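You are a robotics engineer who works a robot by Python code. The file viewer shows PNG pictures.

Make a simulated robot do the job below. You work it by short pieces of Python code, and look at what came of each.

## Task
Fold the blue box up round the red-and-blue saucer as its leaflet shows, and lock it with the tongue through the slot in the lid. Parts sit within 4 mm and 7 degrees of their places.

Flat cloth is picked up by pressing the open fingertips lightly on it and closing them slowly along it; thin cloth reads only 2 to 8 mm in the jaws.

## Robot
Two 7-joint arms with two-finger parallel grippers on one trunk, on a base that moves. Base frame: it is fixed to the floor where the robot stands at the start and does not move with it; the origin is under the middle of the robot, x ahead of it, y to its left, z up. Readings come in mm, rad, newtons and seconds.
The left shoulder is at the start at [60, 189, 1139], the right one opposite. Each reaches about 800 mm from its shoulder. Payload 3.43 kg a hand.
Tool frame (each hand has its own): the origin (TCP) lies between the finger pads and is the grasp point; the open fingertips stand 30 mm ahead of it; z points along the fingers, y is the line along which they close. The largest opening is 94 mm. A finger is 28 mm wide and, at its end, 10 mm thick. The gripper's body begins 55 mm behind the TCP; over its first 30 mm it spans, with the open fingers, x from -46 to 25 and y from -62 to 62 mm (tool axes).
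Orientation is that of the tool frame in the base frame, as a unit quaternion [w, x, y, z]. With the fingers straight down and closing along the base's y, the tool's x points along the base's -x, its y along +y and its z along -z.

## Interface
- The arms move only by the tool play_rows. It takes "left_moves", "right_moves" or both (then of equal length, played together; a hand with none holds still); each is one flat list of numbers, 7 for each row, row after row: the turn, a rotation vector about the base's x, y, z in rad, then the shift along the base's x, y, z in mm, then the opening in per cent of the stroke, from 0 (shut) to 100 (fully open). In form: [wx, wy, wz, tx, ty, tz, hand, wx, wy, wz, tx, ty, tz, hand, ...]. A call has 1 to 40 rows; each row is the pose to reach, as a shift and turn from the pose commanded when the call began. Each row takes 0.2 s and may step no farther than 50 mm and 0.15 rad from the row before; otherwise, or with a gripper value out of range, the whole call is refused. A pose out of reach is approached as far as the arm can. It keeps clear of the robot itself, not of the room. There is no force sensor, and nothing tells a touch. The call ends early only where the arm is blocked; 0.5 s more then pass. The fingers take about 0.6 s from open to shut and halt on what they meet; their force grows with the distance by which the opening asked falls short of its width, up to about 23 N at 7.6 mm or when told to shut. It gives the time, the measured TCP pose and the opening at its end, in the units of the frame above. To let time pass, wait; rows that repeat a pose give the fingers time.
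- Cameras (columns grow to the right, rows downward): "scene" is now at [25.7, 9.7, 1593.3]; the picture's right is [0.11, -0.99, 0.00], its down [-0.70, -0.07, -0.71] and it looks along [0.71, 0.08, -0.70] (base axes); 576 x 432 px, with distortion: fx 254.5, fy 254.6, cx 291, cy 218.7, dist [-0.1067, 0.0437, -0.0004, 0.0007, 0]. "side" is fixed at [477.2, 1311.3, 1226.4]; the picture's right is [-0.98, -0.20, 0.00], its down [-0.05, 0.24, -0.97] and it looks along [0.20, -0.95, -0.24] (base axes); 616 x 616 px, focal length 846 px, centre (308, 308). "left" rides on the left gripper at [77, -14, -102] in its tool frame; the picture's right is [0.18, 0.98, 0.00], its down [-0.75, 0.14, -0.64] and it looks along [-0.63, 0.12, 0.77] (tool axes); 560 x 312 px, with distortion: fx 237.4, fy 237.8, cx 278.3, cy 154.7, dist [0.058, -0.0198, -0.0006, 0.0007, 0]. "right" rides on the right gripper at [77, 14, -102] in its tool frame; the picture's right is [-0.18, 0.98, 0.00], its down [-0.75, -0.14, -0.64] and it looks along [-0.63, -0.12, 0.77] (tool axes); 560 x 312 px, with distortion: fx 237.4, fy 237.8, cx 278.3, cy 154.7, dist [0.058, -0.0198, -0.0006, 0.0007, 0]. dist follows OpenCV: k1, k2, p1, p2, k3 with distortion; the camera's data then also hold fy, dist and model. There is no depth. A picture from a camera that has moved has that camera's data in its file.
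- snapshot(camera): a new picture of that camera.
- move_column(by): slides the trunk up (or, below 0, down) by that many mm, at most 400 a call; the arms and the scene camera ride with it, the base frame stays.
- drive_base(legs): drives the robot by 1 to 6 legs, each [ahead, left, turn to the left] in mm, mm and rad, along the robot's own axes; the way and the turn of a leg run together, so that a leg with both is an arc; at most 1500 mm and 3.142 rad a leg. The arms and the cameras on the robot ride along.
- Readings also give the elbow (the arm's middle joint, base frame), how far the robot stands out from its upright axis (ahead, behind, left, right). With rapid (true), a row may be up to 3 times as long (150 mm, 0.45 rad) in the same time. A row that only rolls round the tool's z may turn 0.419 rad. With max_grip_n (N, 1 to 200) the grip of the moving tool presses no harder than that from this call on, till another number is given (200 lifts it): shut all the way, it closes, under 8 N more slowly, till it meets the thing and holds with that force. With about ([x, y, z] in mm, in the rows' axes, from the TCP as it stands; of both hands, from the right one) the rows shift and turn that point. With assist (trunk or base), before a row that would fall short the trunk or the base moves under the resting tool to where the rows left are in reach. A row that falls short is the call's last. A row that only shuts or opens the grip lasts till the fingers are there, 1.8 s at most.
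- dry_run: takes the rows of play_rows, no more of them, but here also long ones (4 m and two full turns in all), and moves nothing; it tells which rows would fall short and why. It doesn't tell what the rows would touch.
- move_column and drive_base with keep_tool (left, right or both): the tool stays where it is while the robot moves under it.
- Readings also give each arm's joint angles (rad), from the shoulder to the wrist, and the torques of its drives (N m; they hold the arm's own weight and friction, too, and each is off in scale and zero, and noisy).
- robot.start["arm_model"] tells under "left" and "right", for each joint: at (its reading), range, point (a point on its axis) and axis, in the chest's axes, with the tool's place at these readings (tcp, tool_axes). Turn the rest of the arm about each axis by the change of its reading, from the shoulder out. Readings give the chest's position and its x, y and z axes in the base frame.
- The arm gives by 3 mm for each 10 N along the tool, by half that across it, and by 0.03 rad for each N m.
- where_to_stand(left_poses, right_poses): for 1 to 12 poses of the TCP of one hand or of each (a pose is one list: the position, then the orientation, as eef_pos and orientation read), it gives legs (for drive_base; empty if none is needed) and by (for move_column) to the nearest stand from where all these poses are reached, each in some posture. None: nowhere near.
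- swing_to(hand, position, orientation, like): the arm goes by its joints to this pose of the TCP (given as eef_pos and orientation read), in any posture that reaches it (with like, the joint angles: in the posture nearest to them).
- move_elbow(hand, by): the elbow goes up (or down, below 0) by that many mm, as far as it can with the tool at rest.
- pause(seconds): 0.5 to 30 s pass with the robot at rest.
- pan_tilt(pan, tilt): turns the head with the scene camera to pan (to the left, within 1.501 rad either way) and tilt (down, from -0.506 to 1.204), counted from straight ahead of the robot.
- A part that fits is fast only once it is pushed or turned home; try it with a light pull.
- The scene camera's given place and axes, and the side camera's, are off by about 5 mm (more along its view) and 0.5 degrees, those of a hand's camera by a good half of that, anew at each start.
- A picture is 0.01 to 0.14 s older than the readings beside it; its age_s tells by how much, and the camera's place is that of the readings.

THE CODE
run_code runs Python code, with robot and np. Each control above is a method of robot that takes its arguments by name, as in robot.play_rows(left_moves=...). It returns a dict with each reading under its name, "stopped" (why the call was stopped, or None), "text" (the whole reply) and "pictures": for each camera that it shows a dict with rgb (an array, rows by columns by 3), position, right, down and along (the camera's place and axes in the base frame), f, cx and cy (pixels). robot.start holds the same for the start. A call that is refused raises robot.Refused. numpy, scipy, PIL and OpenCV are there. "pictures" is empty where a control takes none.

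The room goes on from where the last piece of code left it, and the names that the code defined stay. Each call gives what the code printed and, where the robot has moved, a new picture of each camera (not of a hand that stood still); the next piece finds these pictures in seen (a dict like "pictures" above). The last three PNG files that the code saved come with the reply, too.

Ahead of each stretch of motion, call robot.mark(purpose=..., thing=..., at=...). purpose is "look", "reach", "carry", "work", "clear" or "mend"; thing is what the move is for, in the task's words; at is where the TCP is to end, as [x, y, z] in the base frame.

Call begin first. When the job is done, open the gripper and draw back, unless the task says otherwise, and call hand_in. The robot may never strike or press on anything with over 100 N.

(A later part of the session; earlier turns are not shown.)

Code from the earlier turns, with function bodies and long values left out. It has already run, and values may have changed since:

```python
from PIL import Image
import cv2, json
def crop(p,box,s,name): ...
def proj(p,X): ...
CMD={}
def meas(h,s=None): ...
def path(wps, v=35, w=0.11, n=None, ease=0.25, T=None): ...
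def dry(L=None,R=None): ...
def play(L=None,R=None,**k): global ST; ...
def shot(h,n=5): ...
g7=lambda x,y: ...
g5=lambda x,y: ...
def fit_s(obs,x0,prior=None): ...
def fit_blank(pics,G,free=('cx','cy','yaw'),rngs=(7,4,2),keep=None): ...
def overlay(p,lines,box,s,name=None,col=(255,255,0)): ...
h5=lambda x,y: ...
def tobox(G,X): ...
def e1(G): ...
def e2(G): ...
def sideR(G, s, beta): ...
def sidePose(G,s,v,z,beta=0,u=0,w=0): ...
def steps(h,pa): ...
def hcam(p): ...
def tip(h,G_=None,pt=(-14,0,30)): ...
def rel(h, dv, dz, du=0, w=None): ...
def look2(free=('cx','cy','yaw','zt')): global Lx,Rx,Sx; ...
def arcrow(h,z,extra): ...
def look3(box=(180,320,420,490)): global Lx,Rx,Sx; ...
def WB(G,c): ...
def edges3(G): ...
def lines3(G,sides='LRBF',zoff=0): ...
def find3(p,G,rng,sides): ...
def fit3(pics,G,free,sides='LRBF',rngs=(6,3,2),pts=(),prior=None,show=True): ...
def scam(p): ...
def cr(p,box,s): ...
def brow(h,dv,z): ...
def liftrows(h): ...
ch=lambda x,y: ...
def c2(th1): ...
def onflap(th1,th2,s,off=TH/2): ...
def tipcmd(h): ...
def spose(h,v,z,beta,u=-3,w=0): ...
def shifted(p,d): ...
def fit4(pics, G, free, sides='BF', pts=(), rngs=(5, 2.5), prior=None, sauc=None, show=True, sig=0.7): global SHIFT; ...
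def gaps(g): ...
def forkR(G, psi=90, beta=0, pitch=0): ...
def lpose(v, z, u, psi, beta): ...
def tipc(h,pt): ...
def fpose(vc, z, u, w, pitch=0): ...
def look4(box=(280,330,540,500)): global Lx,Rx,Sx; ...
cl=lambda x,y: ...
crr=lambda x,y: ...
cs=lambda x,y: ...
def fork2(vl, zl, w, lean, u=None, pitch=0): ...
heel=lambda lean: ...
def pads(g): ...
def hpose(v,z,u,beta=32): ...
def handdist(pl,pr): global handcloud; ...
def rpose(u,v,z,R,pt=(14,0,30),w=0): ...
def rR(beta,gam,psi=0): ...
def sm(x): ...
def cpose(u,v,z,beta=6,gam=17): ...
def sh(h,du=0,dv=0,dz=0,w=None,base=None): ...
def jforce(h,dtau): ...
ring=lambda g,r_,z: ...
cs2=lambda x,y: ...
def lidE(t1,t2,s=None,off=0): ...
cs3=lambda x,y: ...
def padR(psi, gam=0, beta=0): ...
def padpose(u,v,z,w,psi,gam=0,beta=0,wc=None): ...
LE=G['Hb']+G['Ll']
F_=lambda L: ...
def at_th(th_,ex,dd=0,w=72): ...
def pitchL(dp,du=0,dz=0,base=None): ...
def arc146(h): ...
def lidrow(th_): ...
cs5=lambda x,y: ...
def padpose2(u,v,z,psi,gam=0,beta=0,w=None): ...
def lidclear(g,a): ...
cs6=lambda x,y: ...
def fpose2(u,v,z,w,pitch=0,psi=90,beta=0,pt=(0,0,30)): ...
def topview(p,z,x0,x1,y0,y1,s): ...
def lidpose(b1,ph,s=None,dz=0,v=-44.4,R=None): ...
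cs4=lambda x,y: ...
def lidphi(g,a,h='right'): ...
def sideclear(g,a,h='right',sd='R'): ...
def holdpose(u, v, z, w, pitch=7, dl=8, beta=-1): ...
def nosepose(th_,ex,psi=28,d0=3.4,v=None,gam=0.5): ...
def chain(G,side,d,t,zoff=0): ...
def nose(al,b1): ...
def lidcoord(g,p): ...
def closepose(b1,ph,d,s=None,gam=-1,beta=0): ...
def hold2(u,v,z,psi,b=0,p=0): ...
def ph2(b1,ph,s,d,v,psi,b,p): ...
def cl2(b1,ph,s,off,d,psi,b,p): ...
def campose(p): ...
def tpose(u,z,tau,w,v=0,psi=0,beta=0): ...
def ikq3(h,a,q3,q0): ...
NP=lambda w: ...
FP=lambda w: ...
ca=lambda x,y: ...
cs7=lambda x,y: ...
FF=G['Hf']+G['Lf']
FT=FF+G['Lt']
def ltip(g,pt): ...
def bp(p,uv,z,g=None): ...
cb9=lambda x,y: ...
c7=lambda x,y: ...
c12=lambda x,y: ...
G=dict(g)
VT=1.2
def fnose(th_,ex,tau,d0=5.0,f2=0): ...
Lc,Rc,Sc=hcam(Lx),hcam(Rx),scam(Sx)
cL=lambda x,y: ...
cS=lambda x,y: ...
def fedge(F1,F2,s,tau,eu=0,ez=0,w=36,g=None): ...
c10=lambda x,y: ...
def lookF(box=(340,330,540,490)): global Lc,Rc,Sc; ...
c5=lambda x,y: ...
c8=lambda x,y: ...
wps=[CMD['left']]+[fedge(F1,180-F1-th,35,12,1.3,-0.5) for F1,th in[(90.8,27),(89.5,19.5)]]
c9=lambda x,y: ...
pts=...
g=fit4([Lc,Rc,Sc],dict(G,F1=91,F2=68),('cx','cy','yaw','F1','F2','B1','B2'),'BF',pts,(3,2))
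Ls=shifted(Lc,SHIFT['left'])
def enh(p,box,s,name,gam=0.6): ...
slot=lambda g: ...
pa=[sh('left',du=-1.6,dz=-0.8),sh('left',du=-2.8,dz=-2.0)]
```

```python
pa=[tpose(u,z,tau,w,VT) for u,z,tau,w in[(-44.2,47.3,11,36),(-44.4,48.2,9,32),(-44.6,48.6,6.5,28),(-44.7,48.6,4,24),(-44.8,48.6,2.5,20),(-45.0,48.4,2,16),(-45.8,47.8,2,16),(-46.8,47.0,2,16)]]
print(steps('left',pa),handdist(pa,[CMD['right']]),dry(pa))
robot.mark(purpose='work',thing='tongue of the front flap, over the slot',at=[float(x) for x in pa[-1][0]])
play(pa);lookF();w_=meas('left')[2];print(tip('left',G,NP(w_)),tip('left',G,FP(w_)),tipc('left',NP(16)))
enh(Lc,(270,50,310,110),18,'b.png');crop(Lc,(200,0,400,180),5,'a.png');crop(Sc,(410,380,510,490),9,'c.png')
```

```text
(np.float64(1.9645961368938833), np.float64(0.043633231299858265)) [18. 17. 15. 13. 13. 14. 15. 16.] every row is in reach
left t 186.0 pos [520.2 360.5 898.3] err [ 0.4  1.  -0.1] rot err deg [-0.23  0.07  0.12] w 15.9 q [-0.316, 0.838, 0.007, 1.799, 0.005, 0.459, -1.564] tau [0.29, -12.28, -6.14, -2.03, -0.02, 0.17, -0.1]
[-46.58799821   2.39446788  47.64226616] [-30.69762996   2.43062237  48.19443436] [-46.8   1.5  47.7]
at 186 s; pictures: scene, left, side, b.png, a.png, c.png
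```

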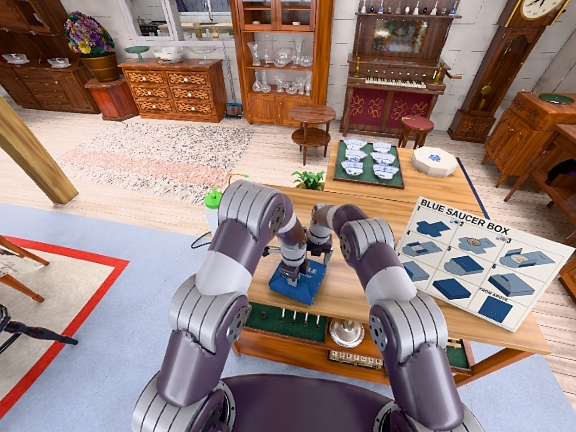

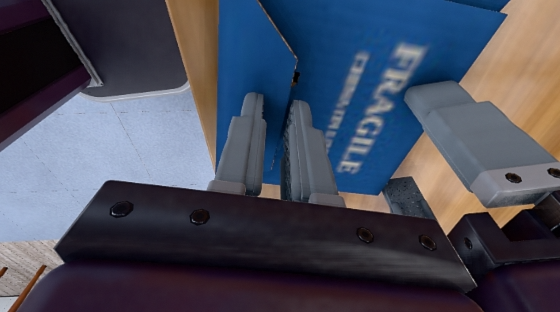

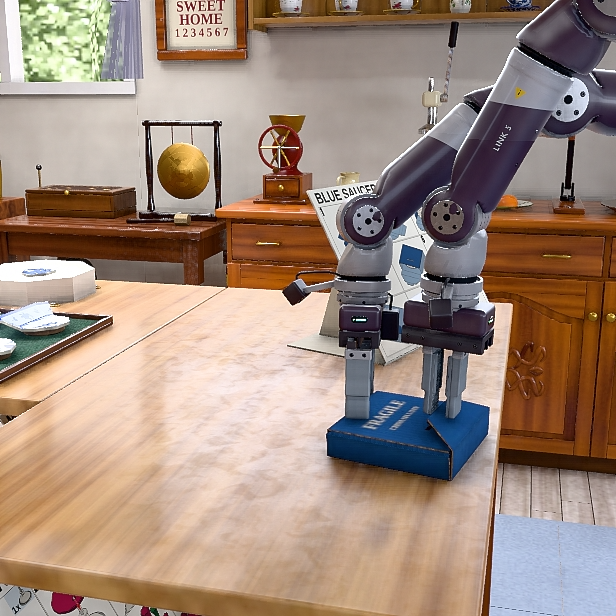

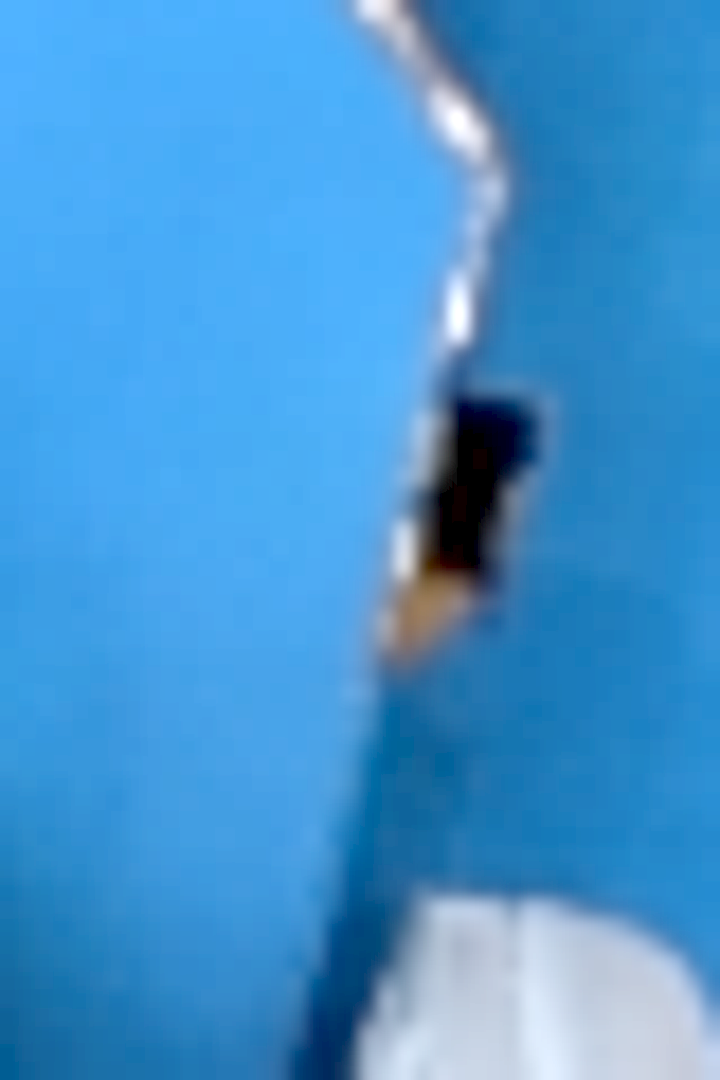

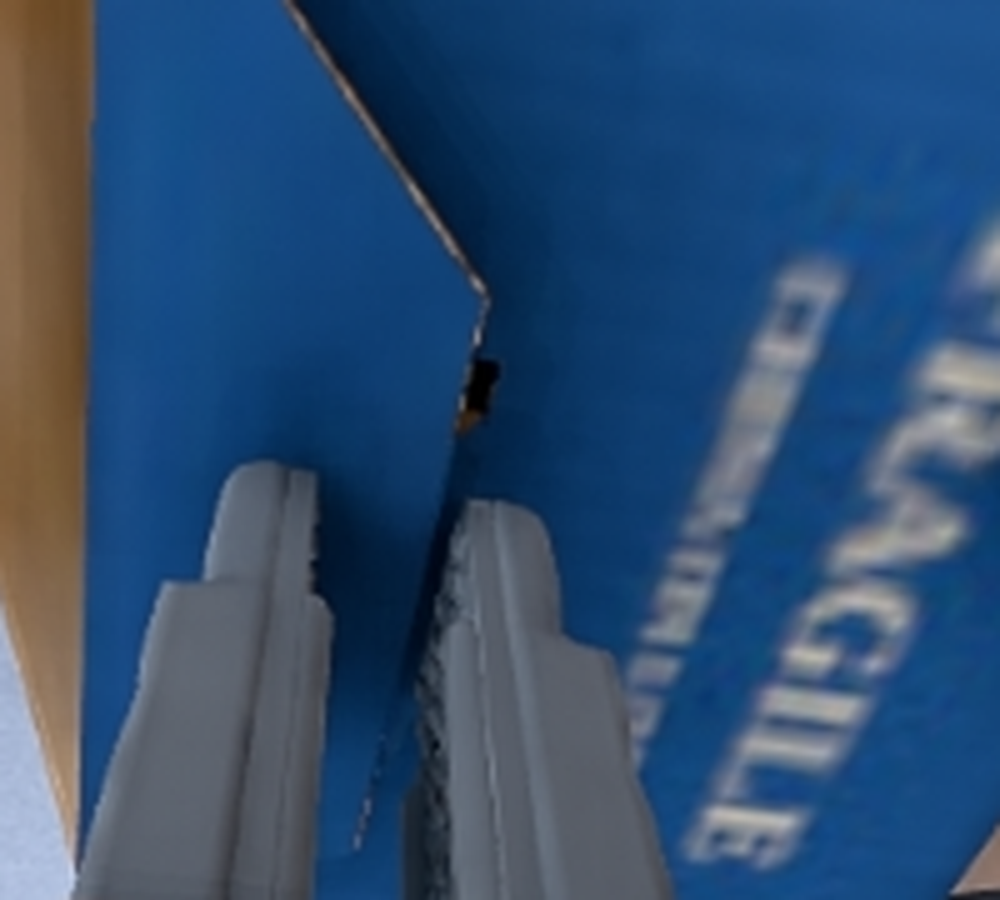

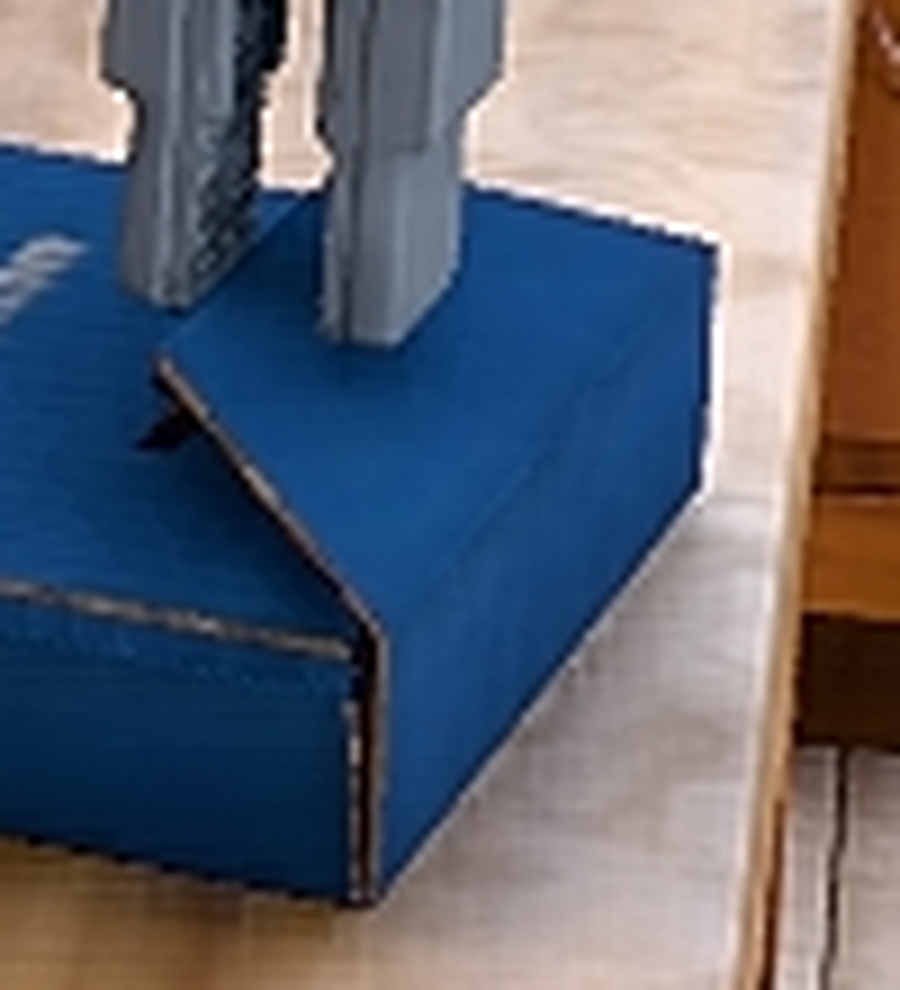

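```python
cb=lambda x,y:np.array((270+x/18-.5,50+y/18-.5))
pts=[(Lc,'F',(FF,G['Wn']),cb(492,175)),(Lc,'F',(FF,25),cb(392,655)),(Lc,'F',(FF,-G['Wn']),c5(356,847)),
     (Sc,'F',(G['Hf'],G['Wf']),c9(378,636)),(Sc,'F',(0.01,G['Wf']),c9(367,903)),(Sc,'F',(FF,G['Wn']),c9(161,362)),(Sc,'F',(G['Hf'],-G['Wf']),c9(714,248))]
g=fit4([Lc,Rc,Sc],dict(G,F1=91,F2=68,B1=89.3,B2=90.7),('cx','cy','yaw','F1','F2'),'F',pts,(2.5,2),prior={'cx':0.4,'cy':0.4,'yaw':0.003})
print(ltip(g,NP(16)),ltip(g,FP(16)),[np.round(chain(g,'F',d,0),1) for d in(G['Hf'],FF,FT)],np.round(chain(g,'B',LE,0),1))
Ls=shifted(Lc,SHIFT['left'])
print('slot back edge',bp(Ls,cb(547,400),34.1,g),bp(Ls,cb(508,590),34.1,g))
print('tongue outer at 7',np.round(chain(g,'F',FF+7,25,-0.9),1),bp(Ls,cb(485,605),chain(g,'F',FF+7,25,-0.9)[2],g))
im=enh(Lc,(270,50,310,110),18,'b.png',0.8)
for F3,col in[(89,(255,255,0)),(97,(255,0,0))]:
    gg=dict(g,F3=F3)
    for ln in slot(gg)+[WB(gg,[chain(gg,'F',d,t,-0.9) for d,t in[(FF+.01,25),(FF+7,25),(FT,19),(FT,0)]])]:
        q=(proj(Ls,ln)+.5-[270,50])*18; cv2.polylines(im,[q.astype(np.int32)],False,col,1)
Image.fromarray(im).save('a.png')
a=Lc['rgb'][70:105,280:305].astype(float);Image.fromarray(((a[...,2]-60)*3).clip(0,255).astype('uint8')).resize((25*28,35*28),Image.BICUBIC).save('b.png')
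```

```text
cx=558.2±0.4 cy=348.1±0.4 yaw=-0.2584±0.003 F1=89.8±0.9 F2=69.5±1.3 [0, 0, 13] rms 0.25 shifts [-0.3 -0.   0.  -0.  -0.   0.  -0.  -0.   0.1]
point residuals [(0.2, -0.2), (-0.6, 0.2), (0.3, 0.0), (0.5, -0.1), (0.3, 0.1), (-0.6, -0.1), (-0.2, -0.5)]
[-47.14653106   1.98899373  47.68434047] [-31.1563593    2.06429338  48.23998142] [array([-75.1,   0. ,  36. ]), array([-33.9,   0. ,  51.6]), array([-28.3,   0. ,  37.7])] [-70.6   0.   33.2]
slot back edge [-27.4  27.2] [-27.1  20.6]
tongue outer at 7 [-30.5  25.   45.4] [-29.9  24.6]
at 186 s; pictures: a.png, b.png
```

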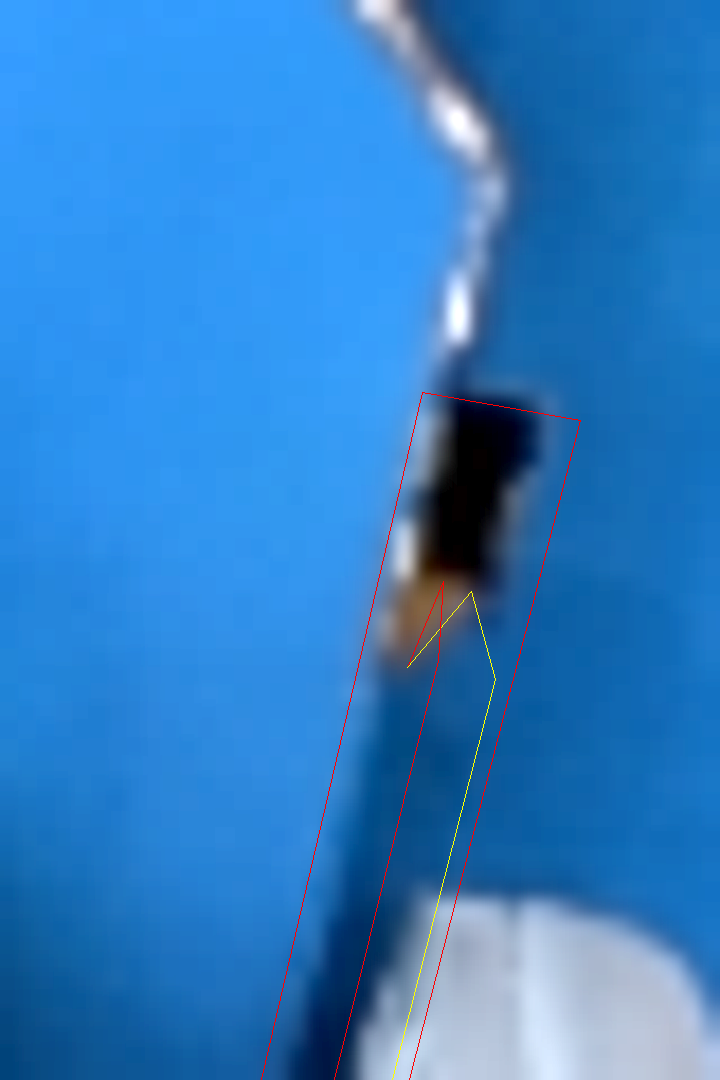

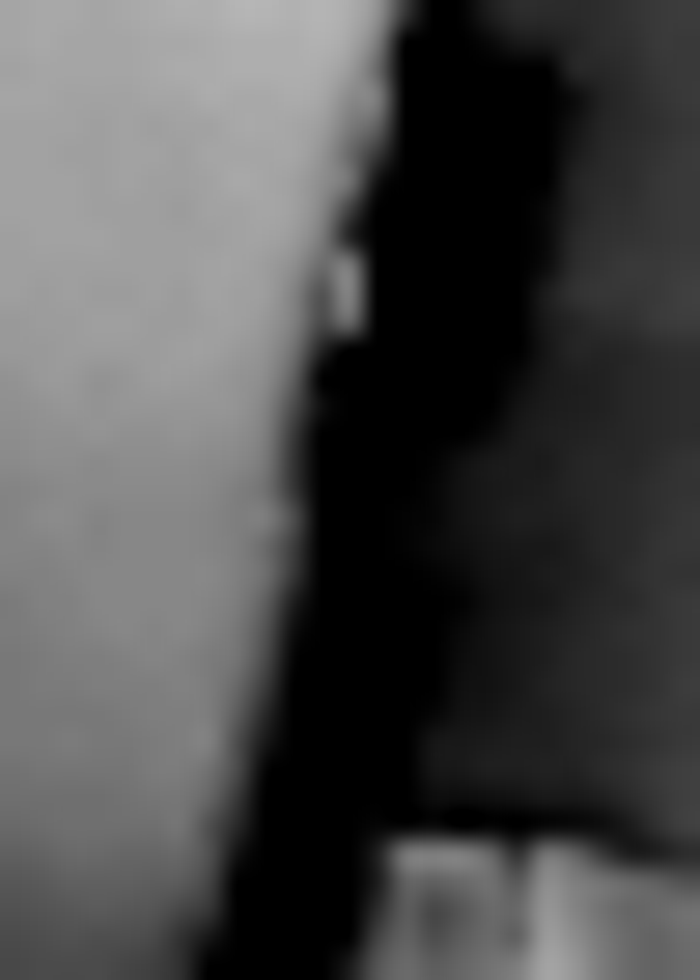

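```python
pa=[tpose(u,z-0.7,2,16,VT) for u,z in[(-47.9,47.1),(-48.4,45.9),(-48.4,44.4),(-48.0,42.9),(-47.2,41.6)]]
robot.mark(purpose='work',thing='tongue of the front flap, into the slot',at=[float(x) for x in pa[-1][0]])
play(pa);lookF();w_=meas('left')[2];print(tip('left',G,NP(w_)),tip('left',G,FP(w_)),tipc('left',NP(16)))
enh(Lc,(275,50,315,110),18,'b.png',0.8);crop(Lc,(200,0,400,180),5,'a.png');crop(Sc,(410,380,510,490),9,'c.png')
```

```text
left t 187.2 pos [519.8 360.4 892.9] err [0.4 0.8 0.6] rot err deg [-0.06  0.05  0.03] w 15.8 q [-0.316, 0.848, 0.014, 1.798, 0.003, 0.447, -1.562] tau [0.07, -12.34, -6.45, -2.55, -0.02, 0.07, -0.1]
[-46.91009037   2.29271239  42.24607454] [-31.11944068   2.30286914  42.78947041] [-47.2   1.5  41.6]
at 187 s; pictures: scene, left, side, b.png, a.png, c.png
```

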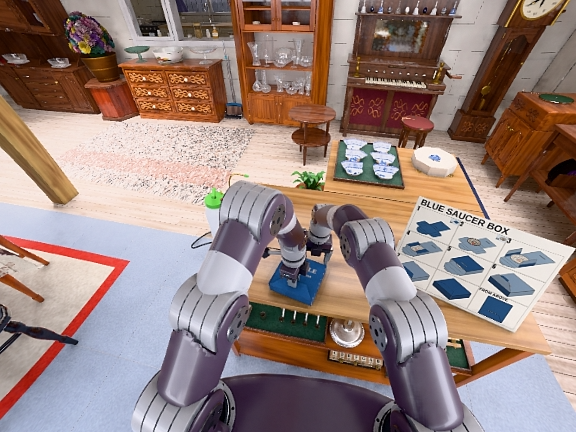

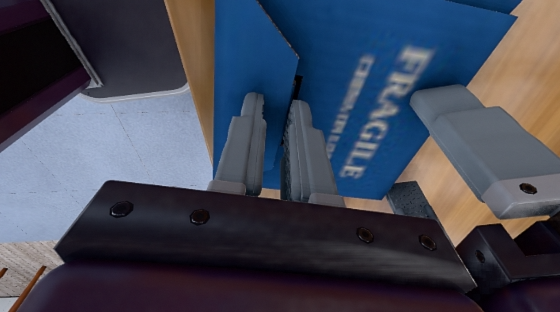

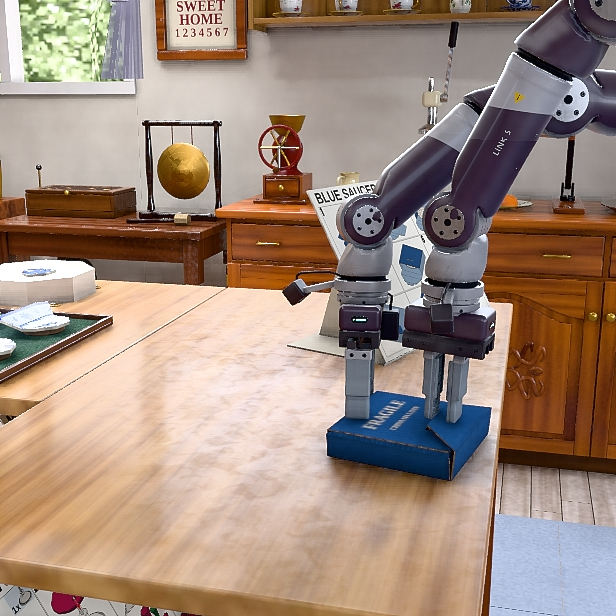

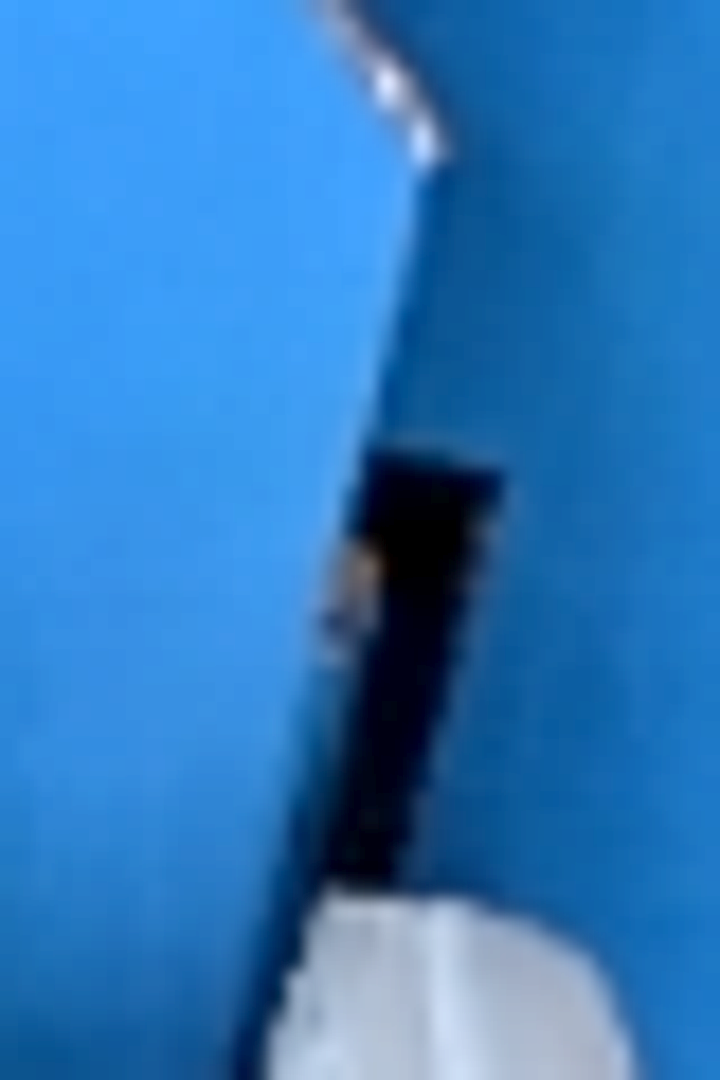

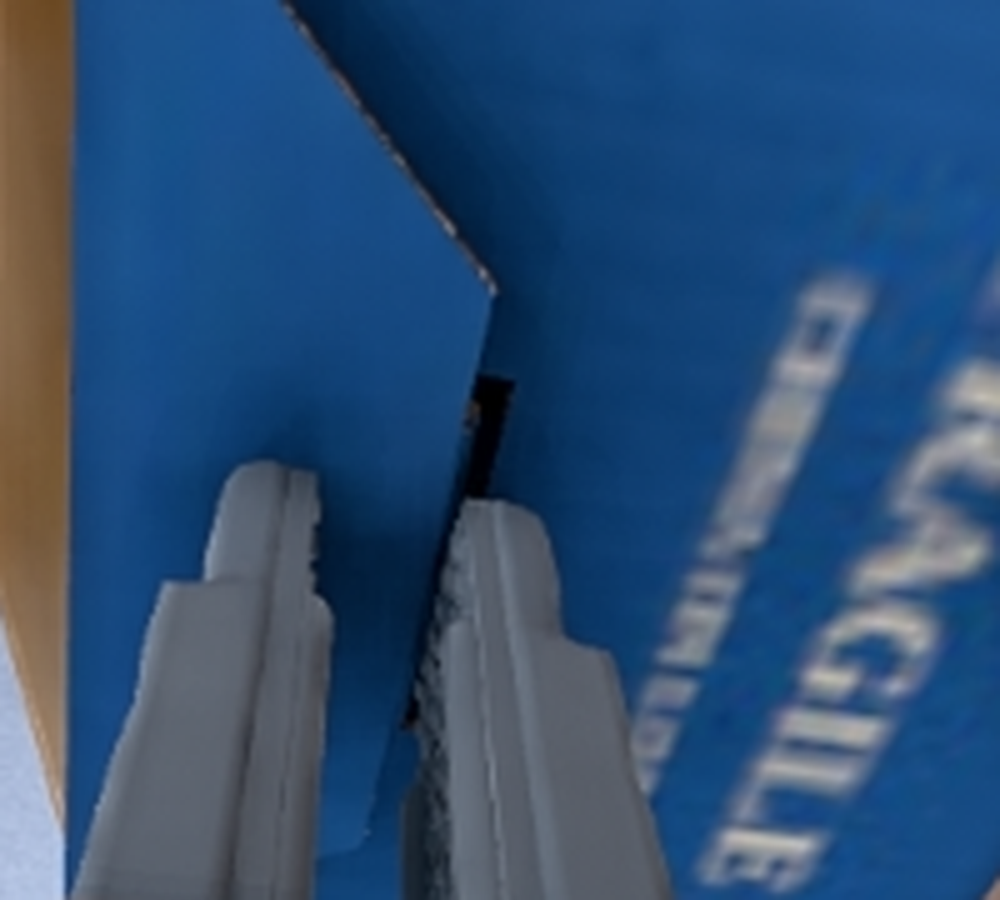

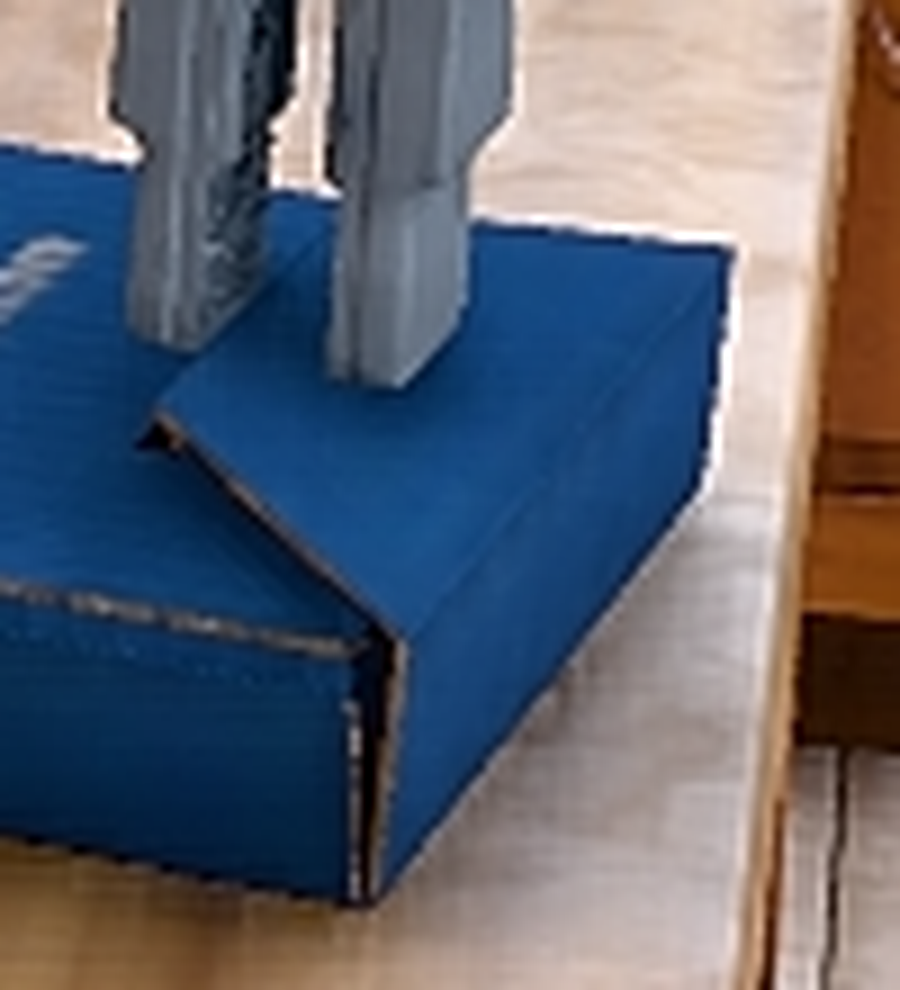

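```python
pa=[tpose(u,z-0.7,2,16,VT) for u,z in[(-46.2,40.2),(-45.2,38.6),(-44.4,37.0),(-43.9,35.6),(-43.8,34.6)]]
print(handdist(pa,[CMD['right']]))
robot.mark(purpose='work',thing='front flap, pressed home with the tongue through the slot',at=[float(x) for x in pa[-1][0]])
play(pa);lookF();w_=meas('left')[2];print(tip('left',G,NP(w_)),tip('left',G,FP(w_)),tipc('left',NP(16)))
enh(Lc,(275,50,315,110),18,'b.png',0.8);crop(Lc,(200,0,400,180),5,'a.png');crop(Sc,(410,380,510,490),9,'c.png')
```

```text
[15. 14. 13. 13. 12.]
left t 188.4 pos [523.7 359.8 887.3] err [1. 1. 2.] rot err deg [-0.07  0.05  0.12] w 15.8 q [-0.318, 0.873, 0.014, 1.772, 0.003, 0.447, -1.56] tau [-0.71, -11.08, -5.69, -2.6, 0.11, -0.05, 0.06]
[-42.98585032   2.68813704  36.64622702] [-27.19522451   2.72329122  37.18927449] [-43.8   1.5  34.6]
at 188 s; pictures: scene, left, side, b.png, a.png, c.png
```

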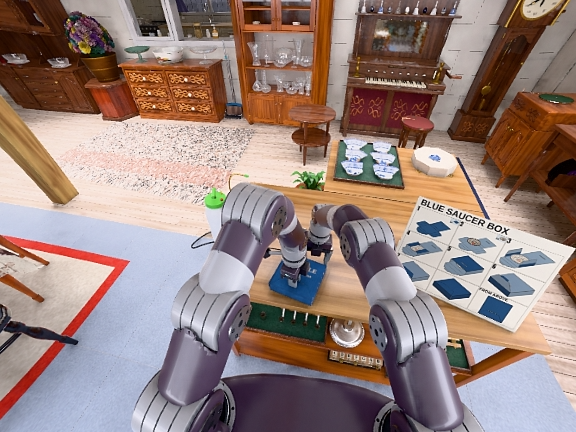

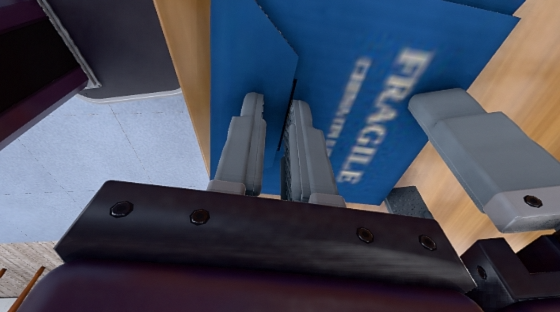

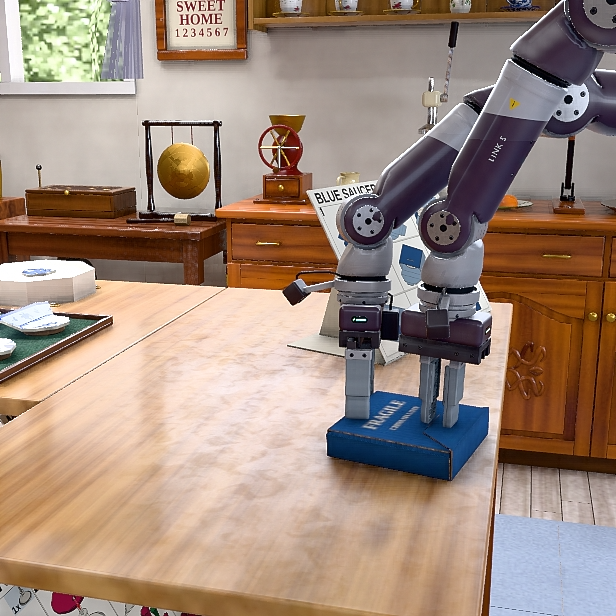

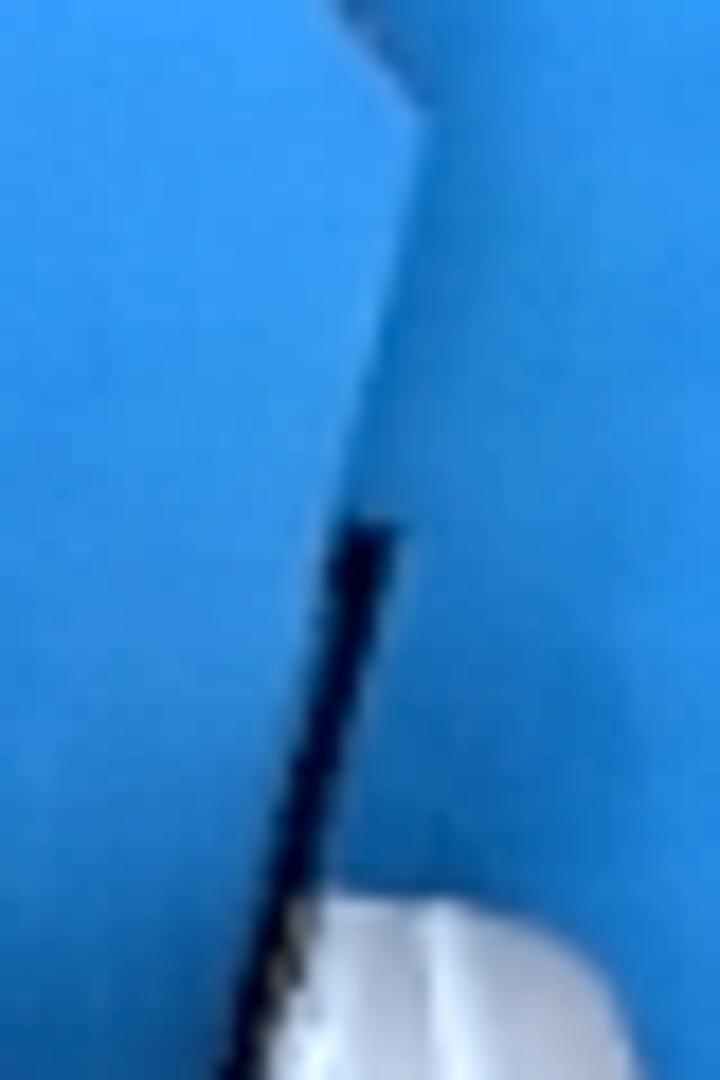

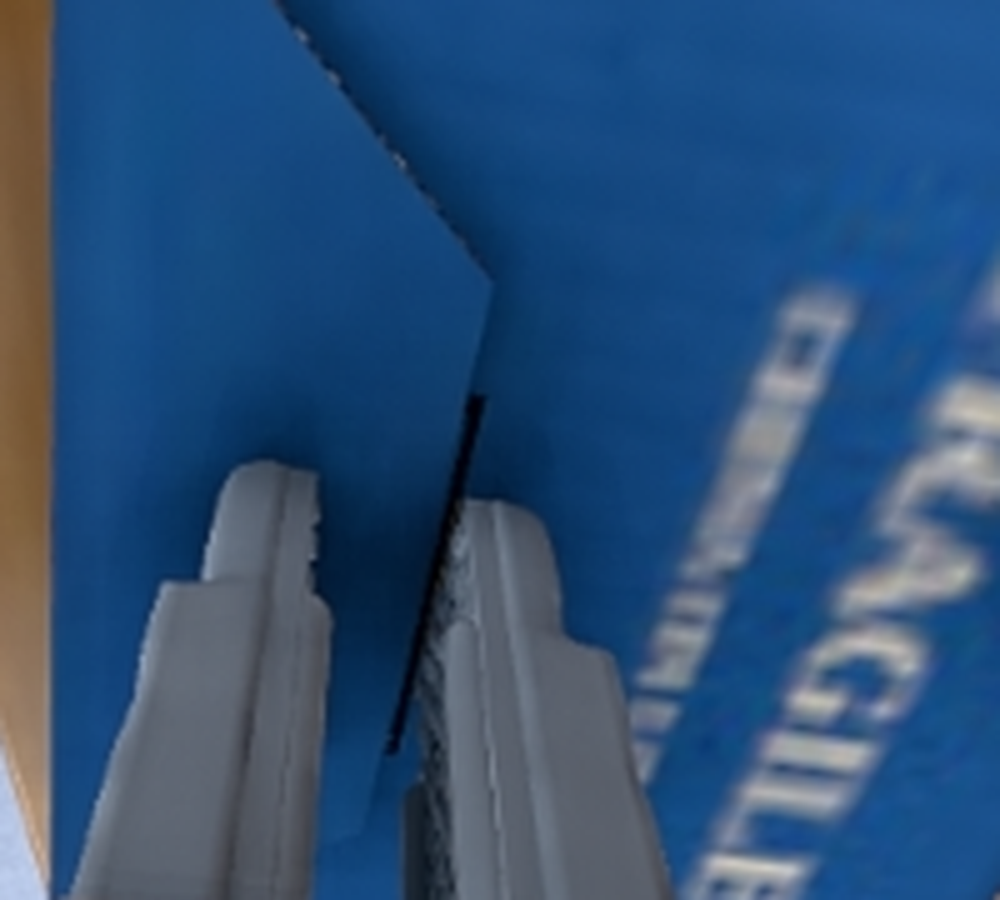

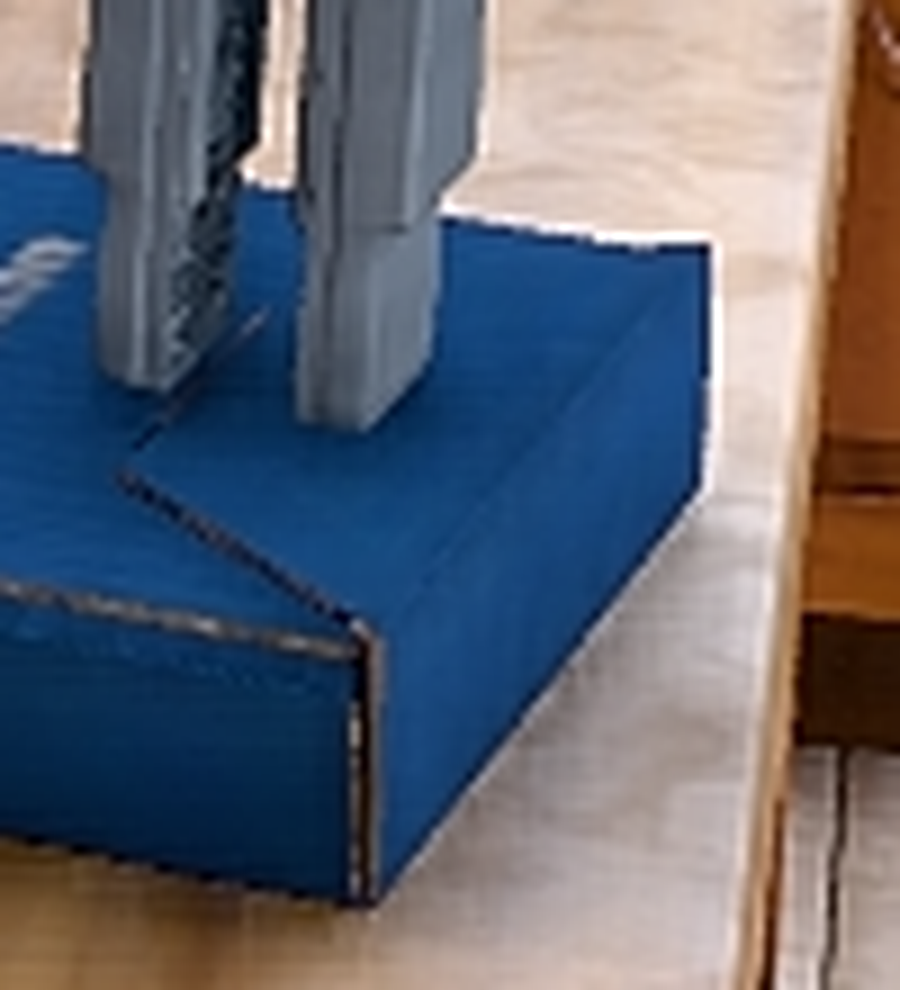

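```python
pa=[tpose(u,z-0.7,2,16,VT) for u,z in[(-43.8,33.4),(-43.8,32.6),(-43.8,32.6)]]
play(pa);print(tip('left',G,NP(16)))
crop(scam(shot('side')),(410,380,510,490),9,'b.png')
pa=[tpose(u,z-0.7,2,16,VT) for u,z in[(-43.8,35.5),(-43.8,39),(-43.8,42.3)]]
robot.mark(purpose='work',thing='front flap, checking that the lock holds',at=[float(x) for x in pa[-1][0]])
play(pa);Lx=shot('left');Sx=shot('side');Lc,Sc=hcam(Lx),scam(Sx);print(tip('left',G,NP(16)))
crop(Lc,(200,0,400,180),5,'a.png');crop(Sc,(410,380,510,490),9,'c.png')
```

```text
left t 189.1 pos [523.6 359.8 886.9] err [0.9 1.  3.6] rot err deg [-0.13  0.14  0.03] w 15.8 q [-0.316, 0.874, 0.014, 1.77, 0.005, 0.447, -1.564] tau [0.71, -10.21, -5.13, -1.69, -0.08, 0.07, -0.07]
[-43.21891096   2.62668921  36.25127267]
left t 190.1 pos [522.2 359.3 892.7] err [-0.5  0.5 -0.3] rot err deg [-0.16 -0.02  0.12] w 15.9 q [-0.318, 0.855, 0.014, 1.784, 0.003, 0.454, -1.56] tau [0.41, -13.74, -7.41, -3.75, -0.02, 0.09, -0.1]
[-44.36237044   1.78761242  42.03188746]
at 190 s; pictures: scene, left, side, b.png, a.png, c.png
```

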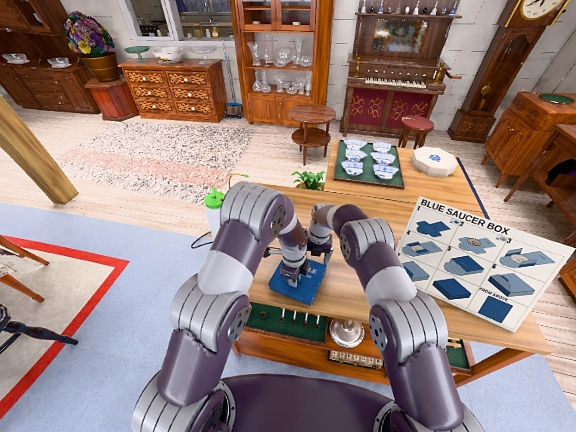

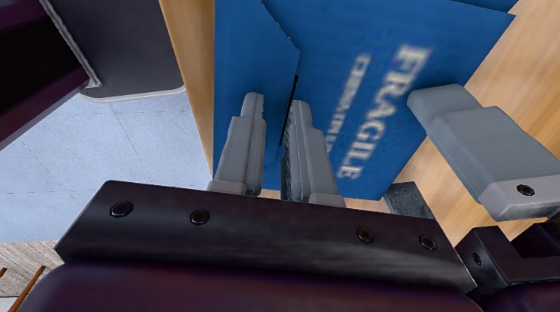

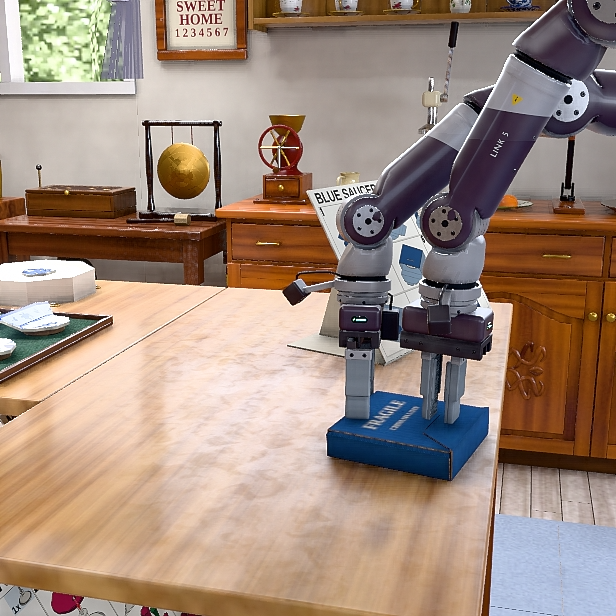

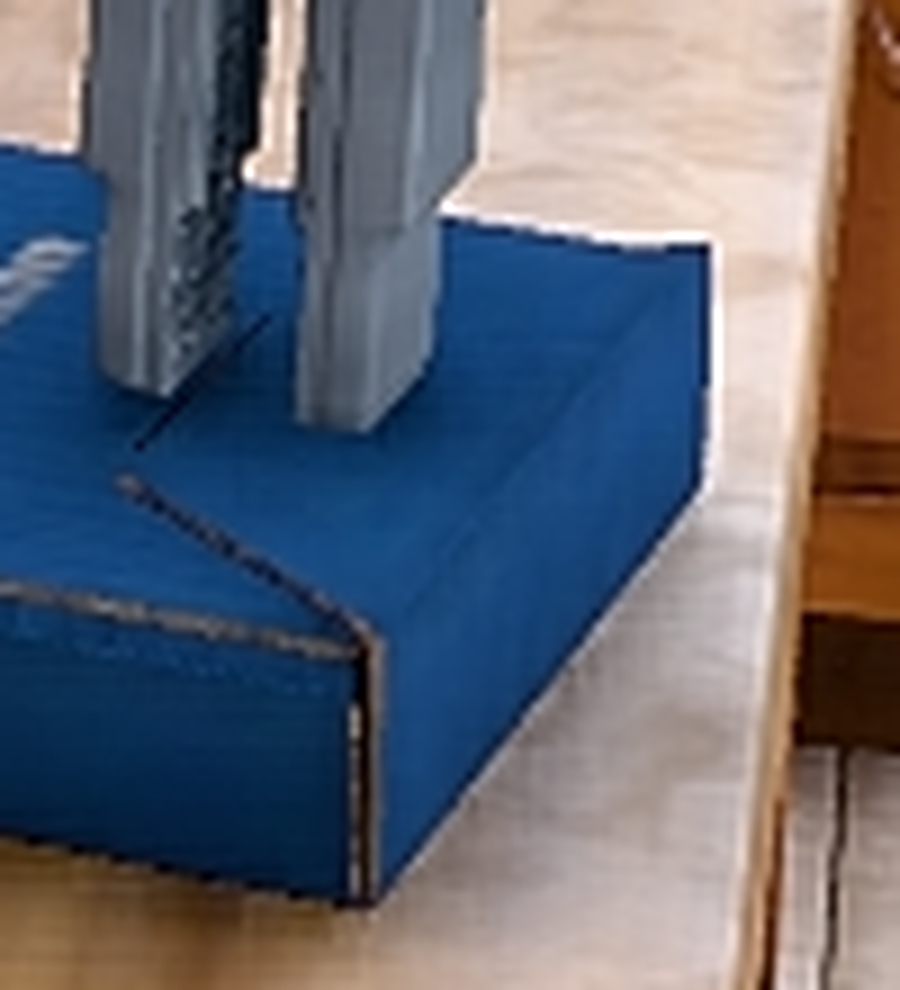

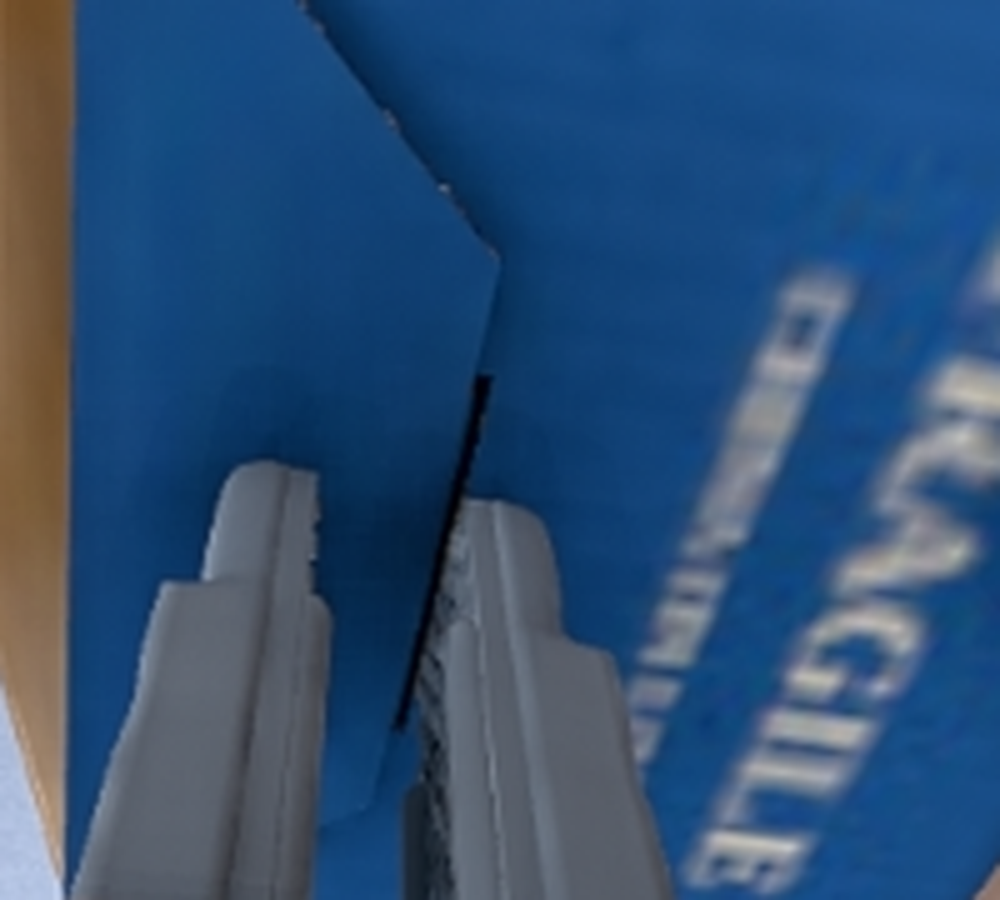

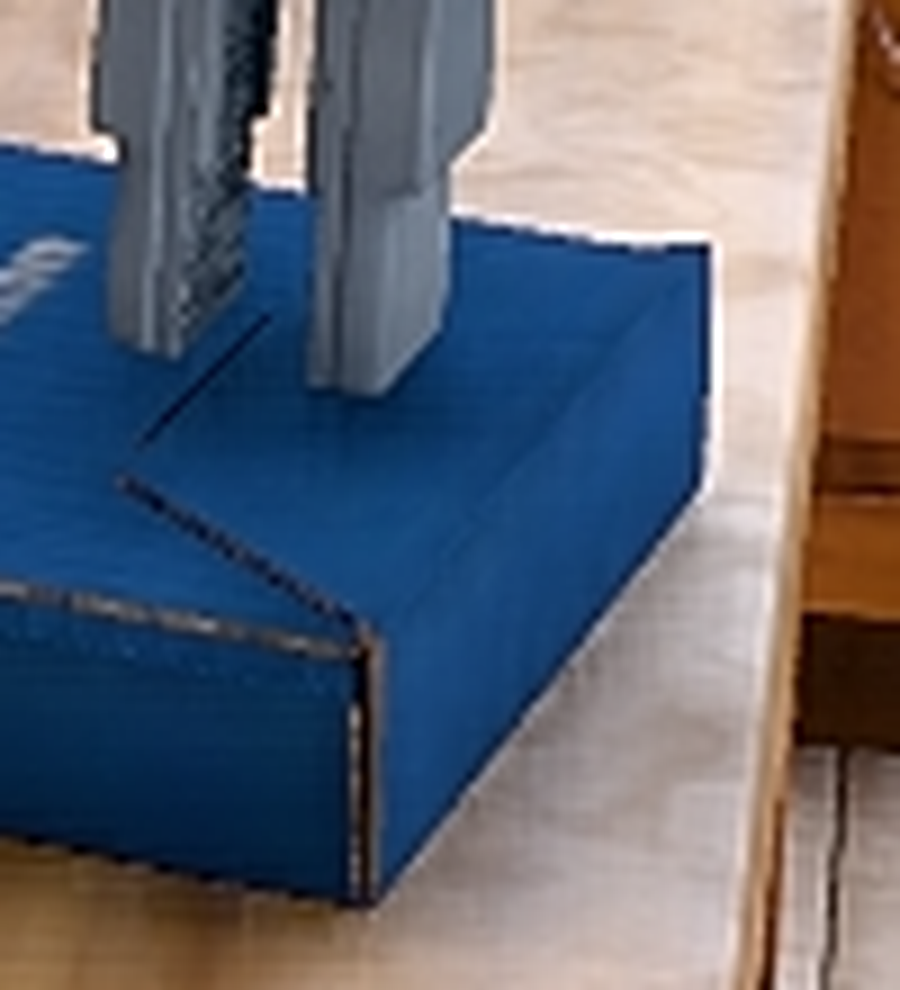

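```python
Rx=shot('right');Rc=hcam(Rx)
G.update(F1=90.5,F2=90,F3=90,L2=99,R2=90)
overlay(Lc,lines3(G,'LB'),(400,0,560,90),7,'a.png')
overlay(Rc,lines3(G,'LB'),(105,55,205,155),9,'b.png')
crop(Rc,(105,55,205,155),9,'c.png')
def lpush(v,z,beta=15,u=-15,w=16,tau=2): return fpose2(u,v,z,w,tau,0,beta,pt=(-14,0,30))
wps=[CMD['left'],lpush(25,52,4,-32),lpush(74,48,11,-20),lpush(88,33,15),lpush(84,21.5),lpush(73.0,21)]
pa=path(wps,v=17,w=0.06)
print(len(pa),steps('left',pa),handdist(pa,[CMD['right']]),dry(pa))
print([lidclear(G,a) for a in pa],[sideclear(G,a,'left','L') for a in pa])
print(np.round([tobox(G,a[0]+a[1]@np.array([-14,0,30.])) for a in pa],1))
```

```text
11 (np.float64(16.597252473549624), np.float64(0.055859695978960226)) [13. 20. 20. 23. 36. 50. 61. 72. 70. 64. 58.] every row is in reach
[np.float64(11.0), np.float64(14.0), np.float64(17.0), np.float64(17.0), np.float64(15.0), np.float64(15.0), np.float64(15.0), np.float64(13.0), np.float64(13.0), np.float64(9.0), np.float64(1.0)] [np.float64(22.0), np.float64(18.0), np.float64(18.0), np.float64(19.0), np.float64(18.0), np.float64(17.0), np.float64(16.0), np.float64(11.0), np.float64(7.0), np.float64(3.0), np.float64(1.0)]
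[[-35.5  -6.3  45.1]
 [-34.7   3.5  48.6]
 [-33.2  16.9  51.8]
 [-31.   31.2  52.8]
 [-27.7  46.3  52.4]
 [-23.9  60.9  51. ]
 [-20.2  73.7  48.8]
 [-16.1  85.4  40.8]
 [-15.   87.1  27.1]
 [-15.   81.1  21.9]
 [-15.   73.3  21.7]]
at 190 s; pictures: scene, side, a.png, b.png, c.png
```

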